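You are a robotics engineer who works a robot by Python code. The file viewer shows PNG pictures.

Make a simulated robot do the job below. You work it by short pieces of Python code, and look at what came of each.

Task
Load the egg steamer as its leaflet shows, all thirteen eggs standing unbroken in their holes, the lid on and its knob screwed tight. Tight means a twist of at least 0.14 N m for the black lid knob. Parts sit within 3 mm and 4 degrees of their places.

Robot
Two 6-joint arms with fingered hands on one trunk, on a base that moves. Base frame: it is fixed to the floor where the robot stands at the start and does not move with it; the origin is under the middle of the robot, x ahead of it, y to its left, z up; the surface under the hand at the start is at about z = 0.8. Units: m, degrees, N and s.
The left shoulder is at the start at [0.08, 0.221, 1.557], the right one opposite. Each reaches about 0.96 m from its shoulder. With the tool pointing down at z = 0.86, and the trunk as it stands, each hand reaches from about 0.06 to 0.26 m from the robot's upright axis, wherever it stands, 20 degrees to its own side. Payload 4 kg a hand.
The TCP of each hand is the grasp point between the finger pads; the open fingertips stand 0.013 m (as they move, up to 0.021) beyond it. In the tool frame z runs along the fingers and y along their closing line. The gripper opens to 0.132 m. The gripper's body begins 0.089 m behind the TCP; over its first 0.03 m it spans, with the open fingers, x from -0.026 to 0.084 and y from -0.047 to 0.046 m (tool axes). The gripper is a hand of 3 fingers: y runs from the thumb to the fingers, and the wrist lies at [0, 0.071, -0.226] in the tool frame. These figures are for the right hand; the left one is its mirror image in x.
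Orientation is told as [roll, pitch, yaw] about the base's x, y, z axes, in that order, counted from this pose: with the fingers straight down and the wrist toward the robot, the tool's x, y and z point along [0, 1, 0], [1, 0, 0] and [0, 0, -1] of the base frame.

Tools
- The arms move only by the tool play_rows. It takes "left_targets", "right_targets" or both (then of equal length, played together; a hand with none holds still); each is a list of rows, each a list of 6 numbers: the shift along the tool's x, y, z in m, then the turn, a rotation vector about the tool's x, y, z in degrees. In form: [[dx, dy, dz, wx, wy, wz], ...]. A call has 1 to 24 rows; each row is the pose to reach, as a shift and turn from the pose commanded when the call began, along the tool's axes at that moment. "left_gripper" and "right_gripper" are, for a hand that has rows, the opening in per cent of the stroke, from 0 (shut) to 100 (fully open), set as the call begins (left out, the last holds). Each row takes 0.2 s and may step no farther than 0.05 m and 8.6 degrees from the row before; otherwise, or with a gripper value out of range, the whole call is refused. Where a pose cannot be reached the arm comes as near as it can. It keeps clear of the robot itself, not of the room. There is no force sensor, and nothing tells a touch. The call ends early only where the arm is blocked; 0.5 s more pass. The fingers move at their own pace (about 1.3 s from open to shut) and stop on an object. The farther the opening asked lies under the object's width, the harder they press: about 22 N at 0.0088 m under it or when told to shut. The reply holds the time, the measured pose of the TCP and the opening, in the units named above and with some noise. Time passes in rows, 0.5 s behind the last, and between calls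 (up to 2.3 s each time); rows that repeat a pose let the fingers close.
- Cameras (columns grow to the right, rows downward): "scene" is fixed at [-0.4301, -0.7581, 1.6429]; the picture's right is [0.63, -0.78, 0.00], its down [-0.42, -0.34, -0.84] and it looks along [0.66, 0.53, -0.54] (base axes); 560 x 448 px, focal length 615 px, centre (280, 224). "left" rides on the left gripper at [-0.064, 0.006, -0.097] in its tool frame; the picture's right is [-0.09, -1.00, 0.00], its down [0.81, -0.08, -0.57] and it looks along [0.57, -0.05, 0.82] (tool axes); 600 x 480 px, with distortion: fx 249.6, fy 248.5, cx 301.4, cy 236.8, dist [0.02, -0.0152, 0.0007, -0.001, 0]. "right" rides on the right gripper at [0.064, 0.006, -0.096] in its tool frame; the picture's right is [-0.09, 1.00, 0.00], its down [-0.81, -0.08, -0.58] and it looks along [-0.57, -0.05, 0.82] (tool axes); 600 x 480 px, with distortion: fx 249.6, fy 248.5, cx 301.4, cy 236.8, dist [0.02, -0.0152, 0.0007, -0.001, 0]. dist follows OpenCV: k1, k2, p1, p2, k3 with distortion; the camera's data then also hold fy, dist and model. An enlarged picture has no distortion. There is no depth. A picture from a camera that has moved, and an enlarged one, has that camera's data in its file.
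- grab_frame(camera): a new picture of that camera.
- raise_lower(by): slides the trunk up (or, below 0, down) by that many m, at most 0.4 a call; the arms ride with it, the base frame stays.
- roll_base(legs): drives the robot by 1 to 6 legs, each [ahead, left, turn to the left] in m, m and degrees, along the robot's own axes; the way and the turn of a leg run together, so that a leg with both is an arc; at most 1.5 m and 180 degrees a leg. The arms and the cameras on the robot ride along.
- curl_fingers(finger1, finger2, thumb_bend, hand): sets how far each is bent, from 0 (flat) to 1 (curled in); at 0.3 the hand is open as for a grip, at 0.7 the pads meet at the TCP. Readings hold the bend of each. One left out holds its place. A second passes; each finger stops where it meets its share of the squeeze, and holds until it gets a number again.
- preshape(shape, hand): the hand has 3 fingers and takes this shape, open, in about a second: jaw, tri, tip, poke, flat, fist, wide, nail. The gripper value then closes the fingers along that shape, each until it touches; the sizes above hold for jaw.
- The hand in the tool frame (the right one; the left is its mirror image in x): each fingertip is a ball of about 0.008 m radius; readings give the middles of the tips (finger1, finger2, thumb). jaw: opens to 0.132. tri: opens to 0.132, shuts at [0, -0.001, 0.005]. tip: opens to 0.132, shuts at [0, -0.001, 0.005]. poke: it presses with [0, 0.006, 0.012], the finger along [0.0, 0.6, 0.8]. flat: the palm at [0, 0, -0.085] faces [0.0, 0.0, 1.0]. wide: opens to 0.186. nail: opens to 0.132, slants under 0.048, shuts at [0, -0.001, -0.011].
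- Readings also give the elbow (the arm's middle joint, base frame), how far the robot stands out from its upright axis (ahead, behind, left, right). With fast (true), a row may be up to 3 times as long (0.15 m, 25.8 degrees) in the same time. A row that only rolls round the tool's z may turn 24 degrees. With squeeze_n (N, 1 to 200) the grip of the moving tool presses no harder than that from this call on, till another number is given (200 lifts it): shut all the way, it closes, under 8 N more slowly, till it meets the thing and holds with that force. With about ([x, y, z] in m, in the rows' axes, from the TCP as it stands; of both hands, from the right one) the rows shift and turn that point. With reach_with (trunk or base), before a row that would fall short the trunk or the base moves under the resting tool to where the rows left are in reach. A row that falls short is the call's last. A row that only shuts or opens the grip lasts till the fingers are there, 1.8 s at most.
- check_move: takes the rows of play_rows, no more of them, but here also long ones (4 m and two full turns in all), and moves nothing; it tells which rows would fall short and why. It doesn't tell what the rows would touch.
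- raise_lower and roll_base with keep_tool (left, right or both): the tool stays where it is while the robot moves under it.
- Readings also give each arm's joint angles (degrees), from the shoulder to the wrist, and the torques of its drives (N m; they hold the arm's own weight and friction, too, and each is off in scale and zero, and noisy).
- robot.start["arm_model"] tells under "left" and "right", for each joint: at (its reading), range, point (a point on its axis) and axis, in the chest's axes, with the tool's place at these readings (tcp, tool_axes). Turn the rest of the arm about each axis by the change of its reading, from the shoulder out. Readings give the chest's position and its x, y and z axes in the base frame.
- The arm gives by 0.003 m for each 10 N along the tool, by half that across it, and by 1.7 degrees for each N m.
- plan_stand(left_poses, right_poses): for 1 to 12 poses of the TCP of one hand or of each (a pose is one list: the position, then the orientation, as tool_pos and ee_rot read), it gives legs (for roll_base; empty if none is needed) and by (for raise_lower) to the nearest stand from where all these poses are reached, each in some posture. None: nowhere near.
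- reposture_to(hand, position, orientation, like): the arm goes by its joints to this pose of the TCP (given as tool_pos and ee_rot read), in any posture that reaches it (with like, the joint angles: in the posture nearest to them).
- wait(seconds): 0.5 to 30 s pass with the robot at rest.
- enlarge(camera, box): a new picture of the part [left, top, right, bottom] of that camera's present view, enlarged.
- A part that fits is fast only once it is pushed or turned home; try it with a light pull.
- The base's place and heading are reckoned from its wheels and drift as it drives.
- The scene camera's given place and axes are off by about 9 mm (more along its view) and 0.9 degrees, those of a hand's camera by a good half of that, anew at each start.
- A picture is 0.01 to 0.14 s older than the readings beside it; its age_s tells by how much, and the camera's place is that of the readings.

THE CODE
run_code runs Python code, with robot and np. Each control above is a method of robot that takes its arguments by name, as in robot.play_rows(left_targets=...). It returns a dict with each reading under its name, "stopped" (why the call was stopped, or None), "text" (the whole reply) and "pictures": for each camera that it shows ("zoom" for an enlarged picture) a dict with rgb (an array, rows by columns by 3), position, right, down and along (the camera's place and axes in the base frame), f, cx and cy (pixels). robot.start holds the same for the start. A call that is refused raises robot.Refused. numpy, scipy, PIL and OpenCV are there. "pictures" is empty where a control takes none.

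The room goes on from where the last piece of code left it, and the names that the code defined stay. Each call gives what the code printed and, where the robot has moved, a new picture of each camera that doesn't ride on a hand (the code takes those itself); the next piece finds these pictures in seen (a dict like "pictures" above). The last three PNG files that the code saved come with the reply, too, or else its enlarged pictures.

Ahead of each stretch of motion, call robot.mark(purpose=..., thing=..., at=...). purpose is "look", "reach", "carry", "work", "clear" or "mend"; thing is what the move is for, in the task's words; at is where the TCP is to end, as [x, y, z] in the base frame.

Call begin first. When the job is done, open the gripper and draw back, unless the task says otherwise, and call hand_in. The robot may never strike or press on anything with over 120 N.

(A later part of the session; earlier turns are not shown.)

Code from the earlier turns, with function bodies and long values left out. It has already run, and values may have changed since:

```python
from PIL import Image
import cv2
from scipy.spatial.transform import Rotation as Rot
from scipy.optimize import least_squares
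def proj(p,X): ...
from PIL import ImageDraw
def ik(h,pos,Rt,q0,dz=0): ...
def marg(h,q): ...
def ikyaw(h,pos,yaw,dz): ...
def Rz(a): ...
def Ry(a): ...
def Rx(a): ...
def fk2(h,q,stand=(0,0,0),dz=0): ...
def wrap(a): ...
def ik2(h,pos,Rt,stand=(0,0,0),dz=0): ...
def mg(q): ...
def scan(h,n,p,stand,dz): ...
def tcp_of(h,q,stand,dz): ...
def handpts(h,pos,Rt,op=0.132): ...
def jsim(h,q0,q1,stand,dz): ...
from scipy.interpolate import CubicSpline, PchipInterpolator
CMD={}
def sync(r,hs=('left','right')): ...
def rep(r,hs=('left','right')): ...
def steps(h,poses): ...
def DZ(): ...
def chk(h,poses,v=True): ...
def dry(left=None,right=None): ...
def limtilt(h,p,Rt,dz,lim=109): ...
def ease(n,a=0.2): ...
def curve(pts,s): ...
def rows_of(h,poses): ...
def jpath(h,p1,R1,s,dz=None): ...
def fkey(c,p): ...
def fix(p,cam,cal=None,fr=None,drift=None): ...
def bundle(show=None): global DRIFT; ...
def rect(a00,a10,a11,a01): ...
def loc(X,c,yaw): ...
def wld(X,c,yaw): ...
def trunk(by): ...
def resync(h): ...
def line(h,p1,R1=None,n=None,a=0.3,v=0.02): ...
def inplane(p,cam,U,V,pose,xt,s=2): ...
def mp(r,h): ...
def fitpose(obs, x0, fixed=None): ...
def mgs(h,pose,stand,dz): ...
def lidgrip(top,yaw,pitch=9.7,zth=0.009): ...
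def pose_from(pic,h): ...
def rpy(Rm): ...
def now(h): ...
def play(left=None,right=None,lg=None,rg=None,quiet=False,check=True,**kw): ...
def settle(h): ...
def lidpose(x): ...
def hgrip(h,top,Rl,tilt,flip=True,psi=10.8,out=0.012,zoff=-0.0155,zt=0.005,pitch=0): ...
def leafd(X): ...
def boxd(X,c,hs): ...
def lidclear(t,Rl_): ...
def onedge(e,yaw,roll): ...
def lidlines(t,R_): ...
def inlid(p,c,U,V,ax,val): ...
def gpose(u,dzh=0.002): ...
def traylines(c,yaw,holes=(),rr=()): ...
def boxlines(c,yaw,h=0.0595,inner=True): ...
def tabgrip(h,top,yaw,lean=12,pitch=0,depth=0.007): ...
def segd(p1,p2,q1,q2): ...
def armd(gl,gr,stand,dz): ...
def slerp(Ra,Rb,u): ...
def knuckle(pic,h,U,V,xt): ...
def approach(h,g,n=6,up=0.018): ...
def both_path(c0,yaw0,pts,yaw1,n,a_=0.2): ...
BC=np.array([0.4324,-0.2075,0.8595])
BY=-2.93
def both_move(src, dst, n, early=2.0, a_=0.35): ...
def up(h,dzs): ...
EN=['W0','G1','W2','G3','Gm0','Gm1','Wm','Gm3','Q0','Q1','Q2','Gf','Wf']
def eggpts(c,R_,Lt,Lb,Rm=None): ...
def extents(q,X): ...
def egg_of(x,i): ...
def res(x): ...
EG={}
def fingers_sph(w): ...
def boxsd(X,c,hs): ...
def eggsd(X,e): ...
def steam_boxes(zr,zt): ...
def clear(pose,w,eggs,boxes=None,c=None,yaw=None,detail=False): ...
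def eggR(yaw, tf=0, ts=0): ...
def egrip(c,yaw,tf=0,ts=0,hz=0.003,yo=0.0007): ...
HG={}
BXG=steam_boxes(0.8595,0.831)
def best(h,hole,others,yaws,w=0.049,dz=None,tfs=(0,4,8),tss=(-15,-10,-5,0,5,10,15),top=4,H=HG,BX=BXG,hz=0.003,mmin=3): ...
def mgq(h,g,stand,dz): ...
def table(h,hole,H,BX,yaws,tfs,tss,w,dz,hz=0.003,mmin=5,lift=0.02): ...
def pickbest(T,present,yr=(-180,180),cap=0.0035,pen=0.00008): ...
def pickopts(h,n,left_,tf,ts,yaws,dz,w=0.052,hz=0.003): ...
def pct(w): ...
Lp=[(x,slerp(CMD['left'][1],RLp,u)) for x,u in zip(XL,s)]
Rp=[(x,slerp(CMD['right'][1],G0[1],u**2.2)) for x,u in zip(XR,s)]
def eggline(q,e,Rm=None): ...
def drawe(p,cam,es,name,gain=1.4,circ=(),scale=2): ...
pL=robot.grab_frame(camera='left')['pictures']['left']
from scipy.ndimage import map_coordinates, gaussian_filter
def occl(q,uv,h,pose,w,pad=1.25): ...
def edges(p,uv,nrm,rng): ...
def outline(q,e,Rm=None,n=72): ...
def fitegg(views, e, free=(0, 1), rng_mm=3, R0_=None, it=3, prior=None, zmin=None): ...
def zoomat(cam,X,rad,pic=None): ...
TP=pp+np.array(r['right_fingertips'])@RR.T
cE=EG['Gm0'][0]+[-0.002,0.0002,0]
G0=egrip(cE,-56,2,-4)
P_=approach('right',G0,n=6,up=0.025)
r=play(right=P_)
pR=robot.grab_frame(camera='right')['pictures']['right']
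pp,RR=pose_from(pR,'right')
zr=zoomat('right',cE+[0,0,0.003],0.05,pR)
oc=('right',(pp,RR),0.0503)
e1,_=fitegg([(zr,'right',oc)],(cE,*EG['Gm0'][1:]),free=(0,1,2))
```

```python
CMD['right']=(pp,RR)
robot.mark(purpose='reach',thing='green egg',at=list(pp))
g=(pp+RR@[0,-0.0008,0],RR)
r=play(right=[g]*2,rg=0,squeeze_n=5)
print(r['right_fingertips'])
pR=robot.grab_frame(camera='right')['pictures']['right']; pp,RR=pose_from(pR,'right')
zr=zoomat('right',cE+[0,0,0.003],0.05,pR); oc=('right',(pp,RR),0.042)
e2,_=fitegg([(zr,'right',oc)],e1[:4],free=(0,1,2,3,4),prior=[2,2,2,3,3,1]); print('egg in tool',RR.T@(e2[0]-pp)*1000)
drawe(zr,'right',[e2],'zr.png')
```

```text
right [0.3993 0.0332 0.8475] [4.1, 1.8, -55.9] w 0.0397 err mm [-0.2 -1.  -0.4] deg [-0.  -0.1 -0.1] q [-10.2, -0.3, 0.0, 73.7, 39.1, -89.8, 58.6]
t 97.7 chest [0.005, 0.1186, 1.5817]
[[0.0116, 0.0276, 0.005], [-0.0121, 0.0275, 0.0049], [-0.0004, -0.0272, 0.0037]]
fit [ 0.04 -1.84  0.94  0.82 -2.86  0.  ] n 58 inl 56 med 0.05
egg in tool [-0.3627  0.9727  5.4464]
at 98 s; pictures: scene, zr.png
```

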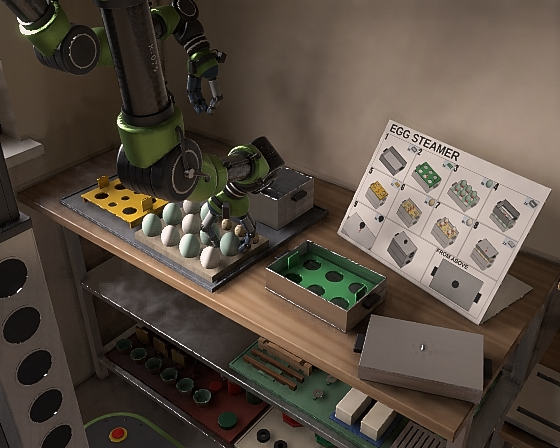

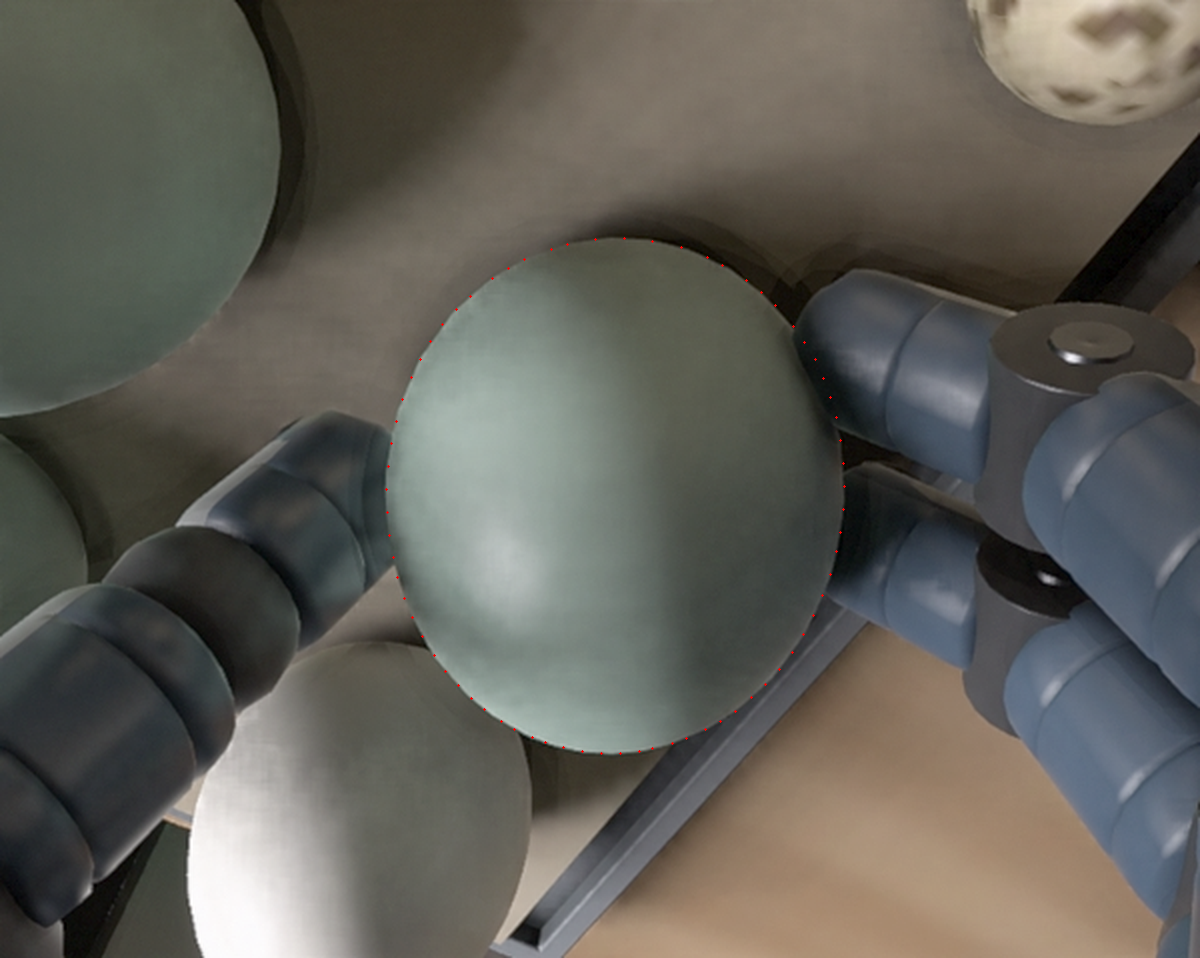

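```python
for i in range(4):
    q_=robot.grab_frame(camera='right')['pictures']['right']; p_,R__=pose_from(q_,'right'); print(np.round(p_*1000,2),np.round(rpy(R__),2))
for i in range(3):
    z_=zoomat('right',cE+[0,0,0.003],0.05,pR); print(np.round(np.array(z_['position'])*1000,2), np.round(z_['along'],4))
print(np.round(np.array(pR['position'])*1000,2),np.round(np.array(zr['position'])*1000,2),np.round(zr['along'],4))
print(r['text'])
```

```text
[399.41  32.52 848.54] [  4.     1.88 -56.01]
[399.41  32.52 848.54] [  4.     1.88 -56.01]
[399.41  32.52 848.54] [  4.     1.88 -56.01]
[399.41  32.52 848.54] [  4.     1.88 -56.01]
[451.2  56.8 949. ] [-0.4708 -0.2207 -0.8542]
[451.2  56.8 949. ] [-0.4708 -0.2207 -0.8542]
[451.2  56.8 949. ] [-0.4708 -0.2207 -0.8542]
[451.2  56.8 949. ] [451.2  56.8 949. ] [-0.4708 -0.2207 -0.8542]
clock: 97.7
left_tool_pos: [0.6275, 0.31, 1.0297]
left_ee_rot: [-0.2, 0.3, 88.1]
left_width: 0.0113
left_shape: wide
left_bend: [0.67, 0.66, 0.67]
left_fingertips: [[-0.0123, 0.013, 0.0049], [0.013, 0.014, 0.0041], [0.0003, -0.0138, 0.0042]]
left_joint angles: [4.4, 27.0, 0.0, 68.0, 40.5, -97.6, 88.3]
left_joint torques: [-0.73, 17.71, 0.84, 8.59, 0.81, 0.08, -0.1]
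left_elbow: [0.2836, 0.3579, 1.2648]
right_tool_pos: [0.3993, 0.0332, 0.8475]
right_ee_rot: [4.1, 1.8, -55.9]
right_width: 0.0397
right_shape: wide
right_bend: [0.58, 0.58, 0.58]
right_fingertips: [[0.0116, 0.0276, 0.005], [-0.0121, 0.0275, 0.0049], [-0.0004, -0.0272, 0.0037]]
right_joint angles: [-10.2, -0.3, 0.0, 73.7, 39.1, -89.8, 58.6]
right_joint torques: [0.08, 8.47, 0.3, 6.63, 0.65, -0.4, -0.04]
right_elbow: [0.1172, -0.0924, 1.2079]
right joints allow a turn about the tool's z of: [100.0, -250.0]
trunk travel left (down, up): [-0.834, 0.006]
robot x, y, heading: [0.0001, 0.116, -0.1]
stands out: [0.717, 0.29, 0.319, 0.304]
chest position: [0.005, 0.1186, 1.5817]
chest axes: [[1.0, -0.0002, -0.0026], [0.0002, 1.0, -0.0002], [0.0026, 0.0002, 1.0]]
at 98 s; pictures: 259_zoom.png, 260_zoom.png, 261_zoom.png
```

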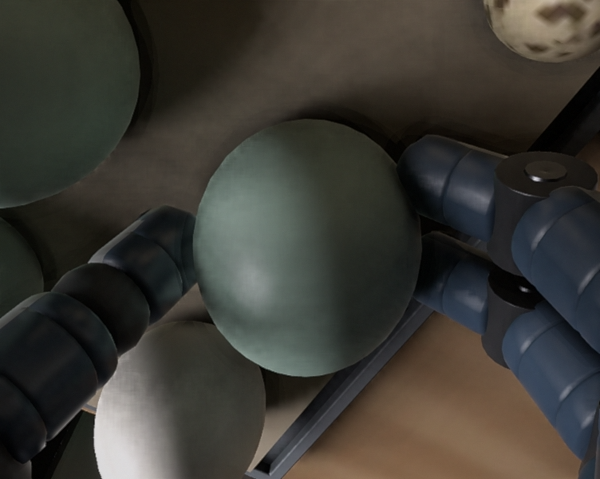

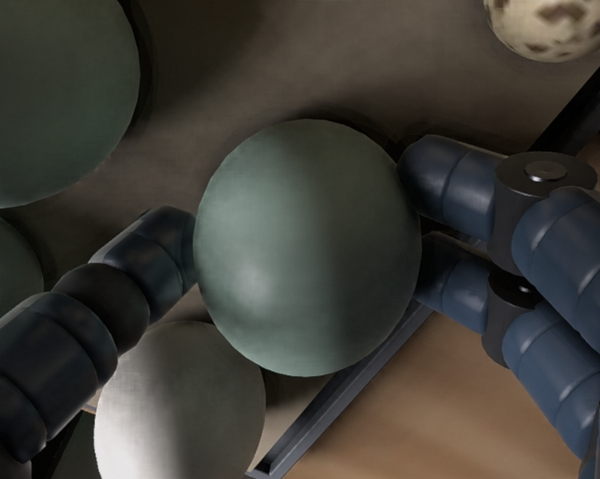

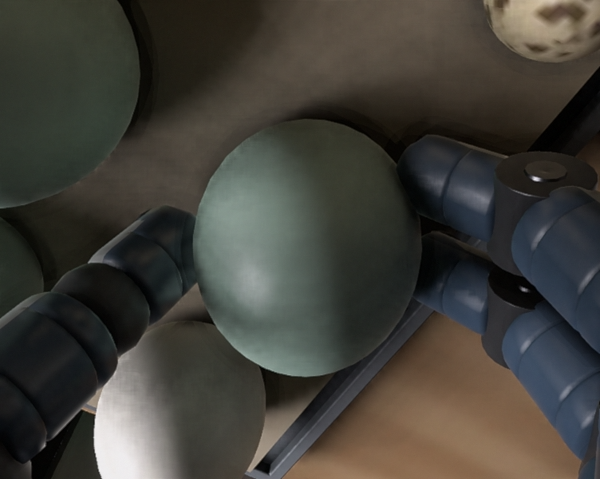

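```python
def rowpath(pts,n,a_=0.25,wy=0.0012):
    # pts rows: x,y,z,yaw ; smooth path evenly spaced in position + weighted yaw
    pts=np.array(pts,float); Wt=np.array([1,1,1]+[wy]*(pts.shape[1]-3)); d=np.r_[0,np.cumsum(np.linalg.norm(np.diff(pts*Wt,axis=0),axis=1))]; d/=d[-1]
    f_=PchipInterpolator(d,pts,axis=0); u=np.linspace(0,1,500); X=f_(u); al=np.r_[0,np.cumsum(np.linalg.norm(np.diff(X*Wt,axis=0),axis=1))]
    return f_(np.interp(ease(n,a_),al/al[-1],u))
def carry(h,eT,pts,n,a_=0.25):
    # pts: egg centre x,y,z and yaw change from the present one
    p0,R0_=CMD[h]; X=rowpath([np.r_[p0+R0_@eT,0]]+list(pts),n,a_)
    return [(x[:3]-Rz(x[3])@R0_@eT,Rz(x[3])@R0_) for x in X]
eT=np.array([-0.0004,0.001,0.0055]); settle('right'); c0=CMD['right'][0]+CMD['right'][1]@eT; hh=HG['n+'][0]
P_=carry('right',eT,[np.r_[c0+[0,0,0.025],0],np.r_[c0+[0,-0.035,0.062],-4],np.r_[hh+[0,0.025,0.06],-9],np.r_[hh+[0,0,0.04],-5],np.r_[hh+[0,0,0.02],0]],16)
chk('right',P_)
robot.mark(purpose='carry',thing='green egg',at=list(hh+[0,0,0.0055]))
r=play(right=P_)
def fithole(views,c,rad,rng_mm=3,it=3,eggs=(),free=(0,1)):
    x=np.zeros(4); t_=np.radians(np.arange(0,360,4)); ring=np.c_[np.cos(t_),np.sin(t_),0*t_]
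    for k in range(it):
        D=[]
        for p,cam,oc in views:
            q=fix(p,cam); mm=np.linalg.norm(c-q['position'])/q['f']*1000; X=c+x[:3]*1e-3+(rad+x[3]*1e-3)*ring; P_=proj(q,X); T=np.roll(P_,-1,0)-np.roll(P_,1,0); N=np.c_[T[:,1],-T[:,0]]; N/=np.linalg.norm(N,axis=1)[:,None]
            h_,w_=np.asarray(p['rgb']).shape[:2]; ok=(P_[:,0]>4)&(P_[:,0]<w_-4)&(P_[:,1]>4)&(P_[:,1]<h_-4)
            if oc: ok&=~occl(q,P_,*oc)
            for e in eggs:
                hull=eggline(q,e[:4]).astype(np.float32); ok&=np.array([cv2.pointPolygonTest(hull,(float(u),float(v)),True)<-1.5/mm for u,v in P_])
            t,g=edges(p,P_,N,max(2,(rng_mm if k==0 else 1.0)/mm)); ok&=g>4
            D.append((q,(P_+N*t[:,None]),N,mm,ok))
        def rs(y):
            xx=x.copy(); xx[list(free)]=y; X=c+xx[:3]*1e-3+(rad+xx[3]*1e-3)*ring
            return np.concatenate([(((proj(q,X)-E_)*N).sum(1)*mm)[ok] for q,E_,N,mm,ok in D]+[xx*0.02])
        s_=least_squares(rs,x[list(free)]+1e-3,loss='cauchy',f_scale=0.25); x[list(free)]=s_.x
    print('hole',np.round(x,2),'n',len(s_.fun)-4,'inl',int((abs(s_.fun)<0.3).sum())-4,'med %.2f'%np.median(abs(s_.fun))); return c+x[:3]*1e-3
pR=robot.grab_frame(camera='right')['pictures']['right']; pp,RR=pose_from(pR,'right'); print((pp-CMD['right'][0])*1000); oc=('right',(pp,RR),0.042)
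zr=zoomat('right',pp+[0,0,-0.02],0.075,pR)
e2,_=fitegg([(zr,'right',oc)],(pp+RR@eT,*EG['Gm0'][1:]),free=(0,1,2,3,4),prior=[2,2,2,3,3,1]); print('egg in tool',RR.T@(e2[0]-pp)*1000)
HT={k:np.r_[v[0][:2],0.831] for k,v in HG.items()}
for k in HT:
    try: print(k,end=' '); fithole([(pR,'right',oc)],HT[k],0.0202,eggs=[e2])
    except Exception as ex: print(ex)
drawe(zr,'right',[e2],'zr.png',circ=[(v,0.0202) for v in HT.values()]); drawe(pR,'right',[e2],'pR.png',circ=[(v,0.0202) for v in HT.values()])
```

```text
right n 16 step [0.021 2.952] margins [25, 24, 22, 19, 17, 15, 14, 12, 11, 9, 7, 6, 6, 6, 7, 7]
right [ 0.4024 -0.1425  0.8698] [3.8, 1.9, -56.1] w 0.0393 err mm [-0.8  0.8 -0.7] deg [-0.1  0.2 -0.1] q [17.9, 1.0, 0.0, 76.2, 28.5, -108.3, 38.2]
t 101.3 chest [0.0049, 0.1181, 1.5817]
[-0.4636 -0.429   0.6348]
fit [-0.08  0.33 -0.22  1.4  -2.33  0.  ] n 57 inl 53 med 0.07
egg in tool [-0.299   0.6825  5.7344]
n- hole [0. 0. 0. 0.] n 0 inl 0 med 0.00
n0 hole [0. 0. 0. 0.] n 0 inl 0 med 0.00
n+ hole [-1.77 -1.3   0.    0.  ] n 29 inl 20 med 0.14
f- hole [-2.95  0.18  0.    0.  ] n 41 inl 20 med 0.29
f0 hole [-2.55 -1.52  0.    0.  ] n 80 inl 43 med 0.24
f+ hole [-1.68 -1.44  0.    0.  ] n 90 inl 35 med 0.39
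at 101 s; pictures: scene, zr.png, pR.png
```

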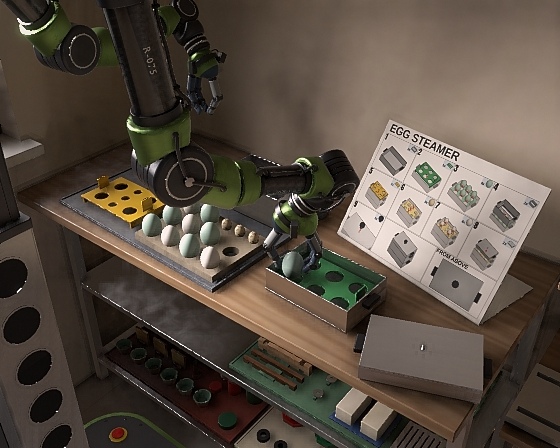

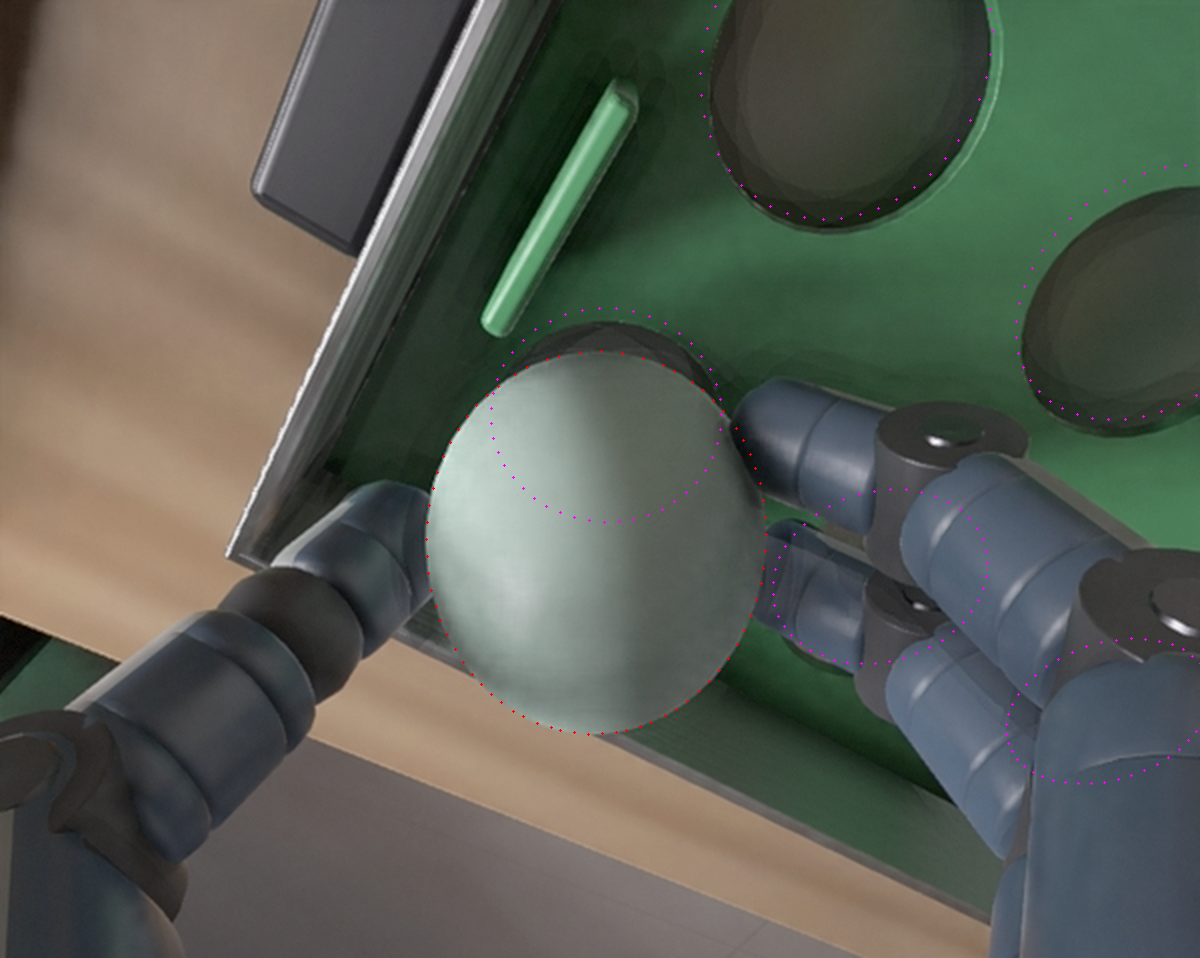

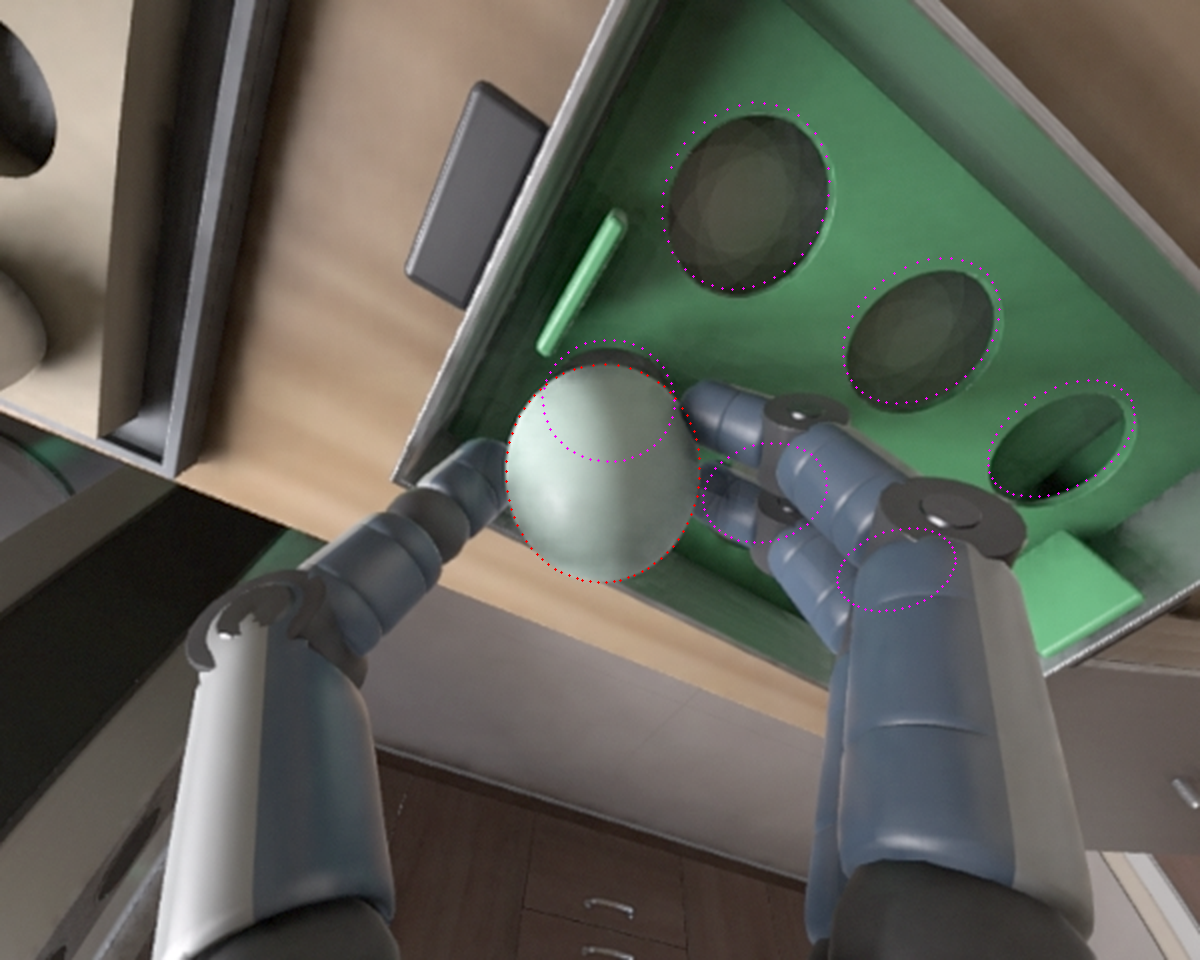

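```python
eT=RR.T@(e2[0]-pp); CMD['right']=(pp,RR)
tg=HG['n+'][0]+[-0.0018,-0.0013,0.0003]
P_=carry('right',eT,[np.r_[tg+[0,0,0.010],0],np.r_[tg,0]],5,0.4)
r=play(right=P_)
pR=robot.grab_frame(camera='right')['pictures']['right']; pp,RR=pose_from(pR,'right'); print((pp-CMD['right'][0])*1000); oc=('right',(pp,RR),0.042)
zr=zoomat('right',pp+[0,0,-0.01],0.075,pR)
e3,_=fitegg([(zr,'right',oc)],(pp+RR@eT,*EG['Gm0'][1:]),free=(0,1,2,3,4),prior=[2,2,2,3,3,1]); print('egg in tool',RR.T@(e3[0]-pp)*1000,'vs hole',(e3[0]-HG['n+'][0])*1000)
for k in ('f0','f+'): print(k,end=' '); fithole([(pR,'right',oc)],HT[k],0.0202,eggs=[e3],free=(0,1,2))
drawe(zr,'right',[e3],'zr.png',circ=[(v+[-0.0018,-0.0013,0],0.0202) for v in HT.values()])
zs=zoomat('scene',e3[0],0.06); drawe(zs,'scene',[e3],'zs.png')
```

```text
right [ 0.4011 -0.1449  0.8538] [3.9, 1.8, -56.1] w 0.0393 err mm [-0.4 -0.   2.7] deg [-0.1 -0.2  0. ] q [18.2, 1.9, 0.0, 71.9, 27.9, -105.4, 36.3]
t 102.7 chest [0.0046, 0.1184, 1.5818]
[2.0031 0.9849 0.4011]
fit [ 0.02  0.04  0.75  0.65 -1.78  0.  ] n 57 inl 57 med 0.07
egg in tool [-0.2126  0.6389  4.9867] vs hole [ 0.2375 -0.2841  1.4551]
f0 hole [-0.43 -0.44  0.59  0.  ] n 82 inl 56 med 0.16
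f+ hole [-0.17 -1.14 -5.04  0.  ] n 90 inl 71 med 0.13
at 103 s; pictures: scene, zr.png, zs.png
```

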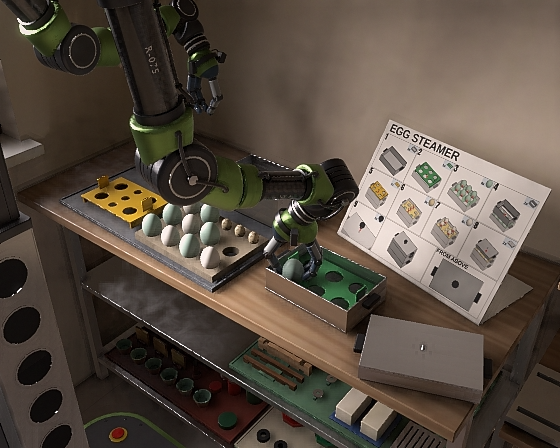

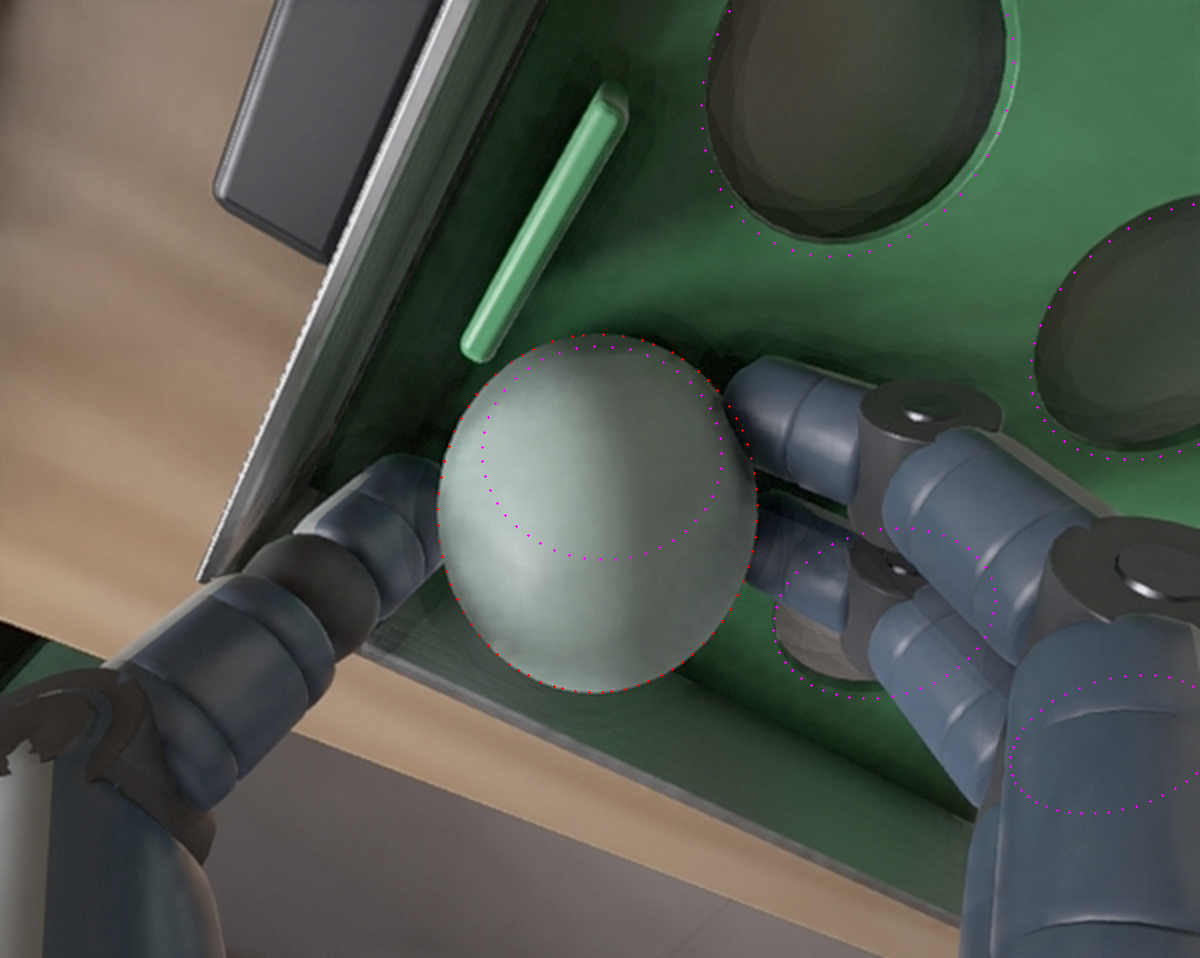

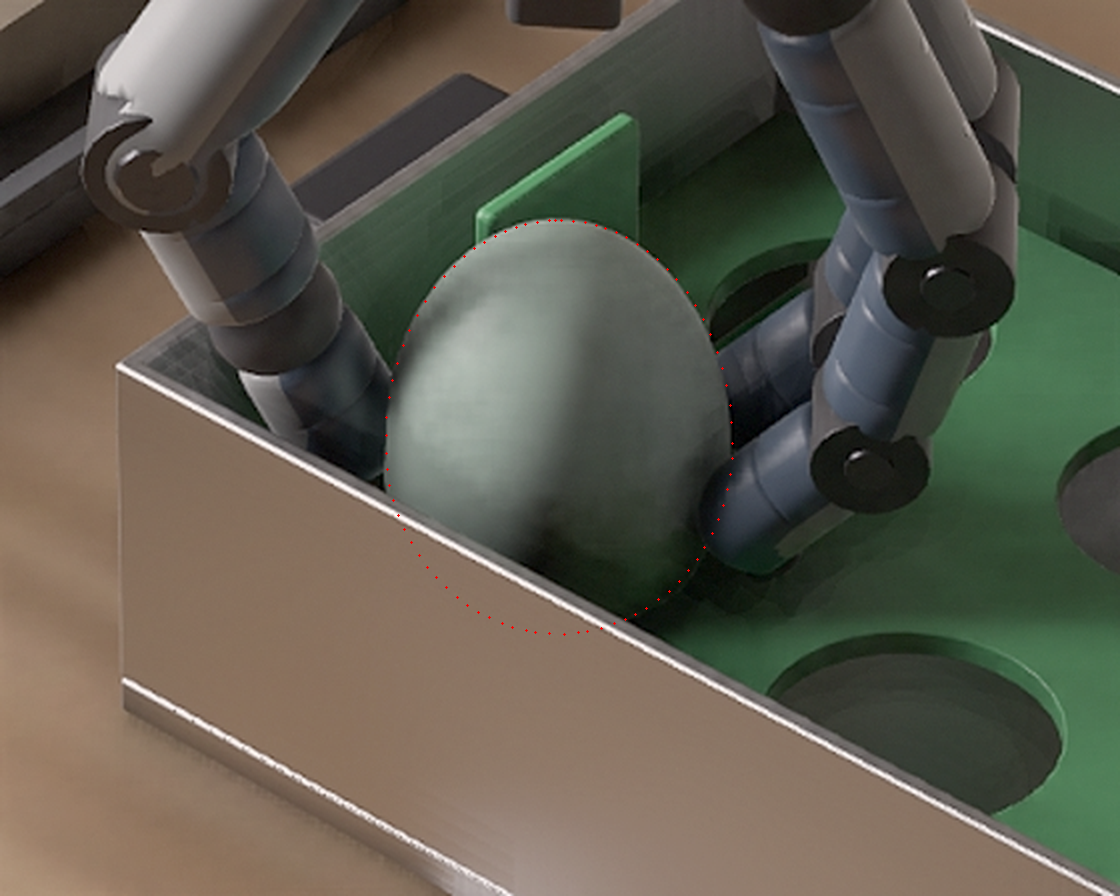

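```python
def goto(h,g,n,via,hold=0,rot=(0.15,0.9),a_=0.22):
    p0,R0_=CMD[h]; s=ease(n,a_); X=curve([p0]+list(via)+[g[0]],s); rv=Rot.from_matrix(g[1]@R0_.T).as_rotvec()
    w=np.clip((s-rot[0])/(rot[1]-rot[0]),0,1); w=w*w*(3-2*w)
    return [(p0,R0_)]*hold+[(x,Rot.from_rotvec(rv*u).as_matrix()@R0_) for x,u in zip(X,w)]
LEFT_=[k for k in EN if k!='Gm0']
pickopts('right','Gm1',LEFT_,0,-3,(-62,-56,-50,-44),0.025)
G1_=egrip(EG['Gm1'][0]+[-0.001,0,0],-50,0,-3); p0=CMD['right'][0]
P_=goto('right',(G1_[0]+[0,0,0.042],G1_[1]),16,[p0+[0,0,0.025],p0+[0,0.03,0.058],G1_[0]+[0,-0.025,0.062]],hold=1,rot=(0.3,0.95))
chk('right',P_)
robot.mark(purpose='clear',thing='green egg',at=list(p0+[0,0,0.05]))
r=play(right=P_[:6],rg=pct(0.0497)) if False else None
robot.mark(purpose='reach',thing='green egg',at=list(G1_[0]))
r=play(right=P_,rg=pct(0.0497))
def look(h,e,w,rad=0.055,free=(0,1,2),prior=(3,3,1,3,3,1),name=None,rng=3):
    pic=robot.grab_frame(camera=h)['pictures'][h]; pp,RR=pose_from(pic,h); z=zoomat(h,e[0]+[0,0,0.003],rad,pic)
    ee,x=fitegg([(z,h,(h,(pp,RR),w))],e[:4],free=free,prior=prior,rng_mm=rng); t=RR.T@(ee[0]-pp); print('egg in tool',np.round(t*1000,1),'hand-cmd',np.round((pp-CMD[h][0])*1000,1))
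    if name: drawe(z,h,[ee],name)
    return ee,t,pp,RR,pic,z
e1,t1,pp,RR,pR,zr=look('right',EG['Gm1'],0.049,name='zr.png')
zs=zoomat('scene',HG['n+'][0],0.05); es,_=fitegg([(zs,'scene',None)],HG['n+'],free=(0,1,2,3,4),prior=[1,1,2,5,5,1]); drawe(zs,'scene',[es],'zs.png')
```

```text
Gm1  [-62 c8 m25 j2 2] [-56 c12 m21 j2 3] [-50 c16 m17 j2 4] [-44 c12 m14 j2 6]
right n 17 step [0.024 1.199] margins [10, 9, 7, 5, 3, 3, 5, 7, 9, 10, 12, 14, 16, 18, 20, 22, 23]
right [0.3998 0.101  0.8901] [3.1, -0.3, -49.6] w 0.0475 err mm [-2.4  1.4 -1.6] deg [-0.2 -0.3  0.4] q [-21.9, 1.6, 0.0, 79.4, 38.1, -92.1, 68.0]
t 107.2 chest [0.0049, 0.119, 1.5817]
fit [-1.78 -1.28  0.07  0.    0.    0.  ] n 78 inl 76 med 0.08
egg in tool [-2.8  2.  48.4] hand-cmd [-1.5  0.2 -0.9]
fit [-0.17 -0.04  0.86 -2.27  1.98  0.  ] n 63 inl 61 med 0.07
at 107 s; pictures: scene, zr.png, zs.png
```

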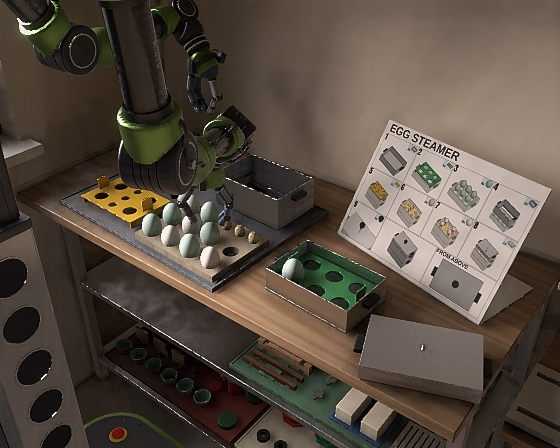

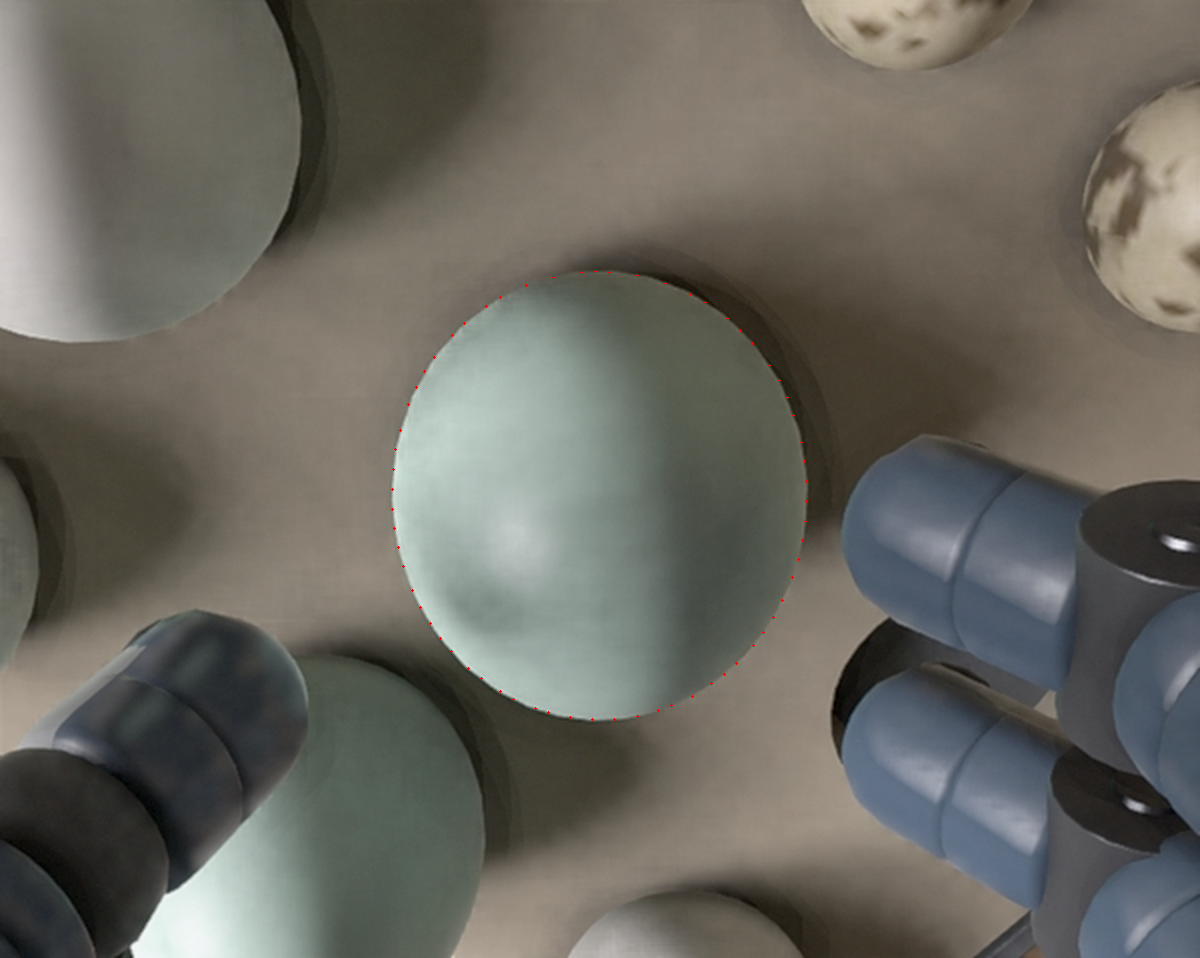

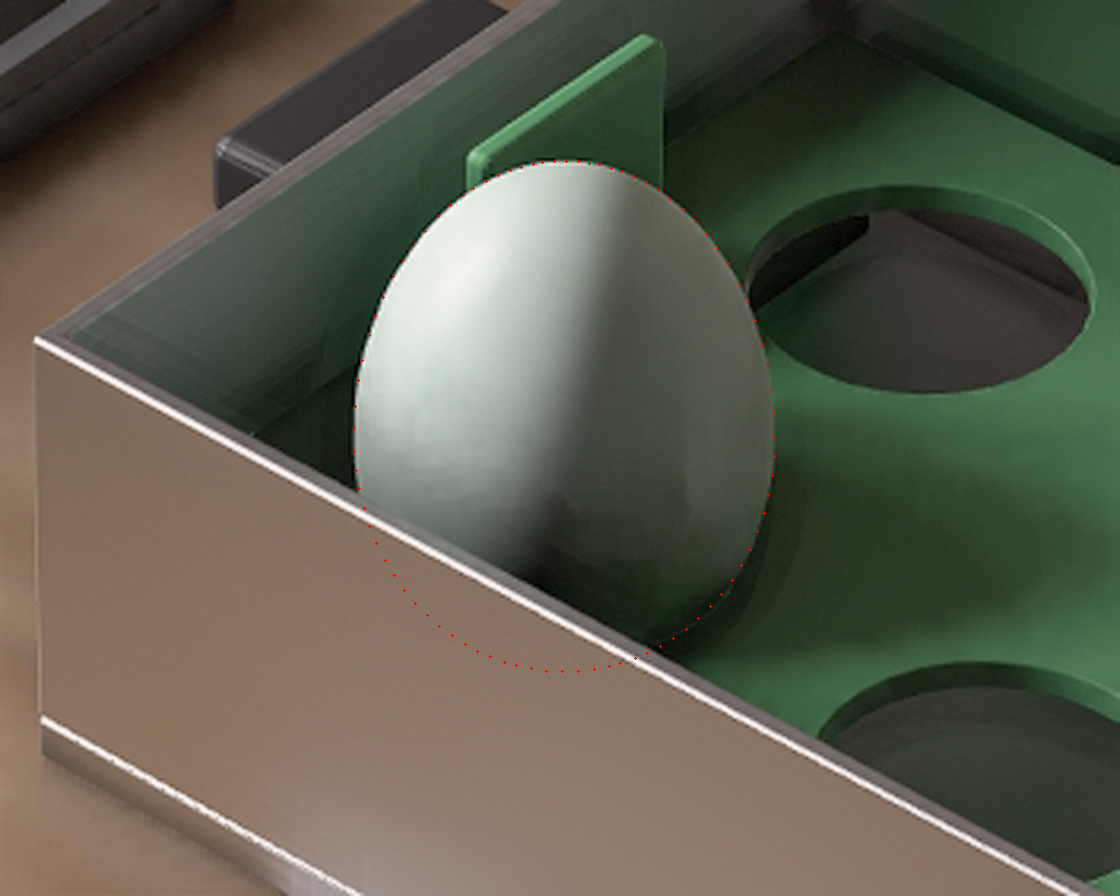

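```python
for k in HG: HG[k]=(np.r_[HG[k][0][:2],0.846],)+HG[k][1:]
def pick(h,e1,pp,RR,yaw,tf,ts,w,sq,hz=0.003,yo=0.0011,n=6,tol=(0.0022,0.0013),thing='green egg',rad=0.05,bias=(0,0,0)):
    CMD[h]=(pp,RR); g=egrip(e1[0],yaw,tf,ts,hz,yo); want=g[1].T@(e1[0]-g[0]); g=(g[0]+np.array(bias),g[1])
    kw={'lg' if h=='left' else 'rg':pct(w)} if w else {}
    r=play(**{h:approach(h,g,n=n,up=0.025)},quiet=True,**kw); wo=r[h+'_width']
    e,t,pp,RR,pic,z=look(h,e1,wo,rad=rad); d=t-want; print('off',np.round(d*1000,1),'w',wo)
    e5,x5=fitegg([(z,h,(h,(pp,RR),wo))],e[:4],free=(0,1,2,3,4),prior=[2,2,2,5,5,1])
    CMD[h]=(pp,RR)
    if abs(d[0])>tol[0] or abs(d[1])>tol[1] or abs(d[2])>0.0025:
        if np.linalg.norm(d)>0.005: drawe(z,h,[e],'zr.png'); raise RuntimeError('far off')
        play(**{h:[(pp+RR@d,RR)]},quiet=True); e,t,pp,RR,pic,z=look(h,e,wo,rad=rad); CMD[h]=(pp,RR); print('off',np.round((t-want)*1000,1))
    r=play(**{h:[(pp,RR)],('lg' if h=='left' else 'rg'):0},squeeze_n=sq,quiet=True,check=False); print('grip w',r[h+'_width'],r[h+'_fingertips'])
    e2,t2,pp,RR,pic,z=look(h,e,r[h+'_width']+0.002,rad=rad,free=(0,1,2,3,4),prior=[2,2,2,5,5,1],name='zg.png'); CMD[h]=(pp,RR)
    return e2,t2,r[h+'_width'],x5[3:5]
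def hover(h,eT,shape,w,H,hole,rad_h,zt,placed,others):
    pic=robot.grab_frame(camera=h)['pictures'][h]; pp,RR=pose_from(pic,h); oc=(h,(pp,RR),w+0.002); z=zoomat(h,pp+[0,0,-0.015],0.07,pic)
    e,_=fitegg([(z,h,oc)],(pp+RR@eT,*shape),free=(0,1,2,3,4),prior=[2,2,2,5,5,1]); t=RR.T@(e[0]-pp); print('egg in tool',np.round(t*1000,1),'hand-cmd',np.round((pp-CMD[h][0])*1000,1))
    off={}
    for k in [hole]+others:
        c=np.r_[H[k][0][:2],zt]; print(k,end=' '); off[k]=fithole([(z,h,oc)] if k==hole else [(pic,h,oc)],c,rad_h[k] if isinstance(rad_h,dict) else rad_h,eggs=[e]+[H[j] for j in placed])-c
    drawe(z,h,[e]+[H[j] for j in placed],'zr.png',circ=[(np.r_[H[k][0][:2],zt]+off[hole],rad_h[k] if isinstance(rad_h,dict) else rad_h) for k in H if k not in placed]); CMD[h]=(pp,RR)
    return e,t,off
e2,eT,wg,tb0=pick('right',e1,pp,RR,-50,0,-3,0.052,5)
assert 0.037<wg<0.043
c0=e2[0]; hh=HG['n0'][0]
P_=carry('right',eT,[np.r_[c0+[0,0,0.025],0],np.r_[c0+[0,-0.04,0.064],-6],np.r_[hh+[0.01,0.07,0.072],-22],np.r_[hh+[0,0.008,0.055],-22],np.r_[hh+[0,0,0.038],-18],np.r_[hh+[0,0,0.02],-14]],18)
chk('right',P_); print([round(clear(g,0.040,{'n+':HG['n+']},BXG,BC,BY)*1000) for g in P_])
robot.mark(purpose='carry',thing='green egg',at=list(hh+[0,0,0.0055]))
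r=play(right=P_)
e3,eT,off=hover('right',eT,EG['Gm1'][1:],wg,HG,'n0',0.0202,0.831,['n+'],['f0','f-'])
```

```text
fit [ 1.16  0.9  -0.63  0.    0.    0.  ] n 71 inl 70 med 0.12
egg in tool [-0.6  1.6  8.1] hand-cmd [1.1 1.6 0. ]
off [-0.4  0.5  0.6] w 0.0506
fit [-0.11 -0.11 -0.52  0.65 -2.08  0.  ] n 73 inl 72 med 0.05
grip w 0.0391 [[0.0117, 0.0286, 0.0045], [-0.0127, 0.0285, 0.0051], [0.0004, -0.0278, 0.0045]]
fit [-0.19 -0.17 -0.74  1.18 -3.02  0.  ] n 57 inl 54 med 0.03
egg in tool [-0.9  1.4  8.7] hand-cmd [ 0.1 -0.2 -0.1]
right n 18 step [0.029 3.666] margins [28, 27, 24, 22, 20, 18, 17, 15, 14, 12, 10, 8, 6, 5, 5, 5, 6, 6]
[50, 50, 50, 50, 50, 50, 50, 50, 50, 44, 34, 36, 33, 27, 23, 15, 12, 11]
right [ 0.3994 -0.2051  0.8766] [3.1, 0.1, -63.9] w 0.0388 err mm [-0.8 -0.7  1.8] deg [-0.   0.1 -0. ] q [27.1, 2.0, 0.0, 76.3, 26.4, -109.0, 37.4]
t 113.9 chest [0.0039, 0.1182, 1.581]
fit [ 0.21  0.41  0.11  0.57 -1.53  0.  ] n 56 inl 49 med 0.06
egg in tool [-0.5  1.1  8.6] hand-cmd [-1.4 -1.4 -0.5]
n0 hole [-2.73 -1.2   0.    0.  ] n 29 inl 26 med 0.06
f0 hole [-2.9  -1.56  0.    0.  ] n 90 inl 35 med 0.43
f- hole [-2.76 -1.83  0.    0.  ] n 88 inl 48 med 0.19
at 114 s; pictures: scene, zg.png, zr.png
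```

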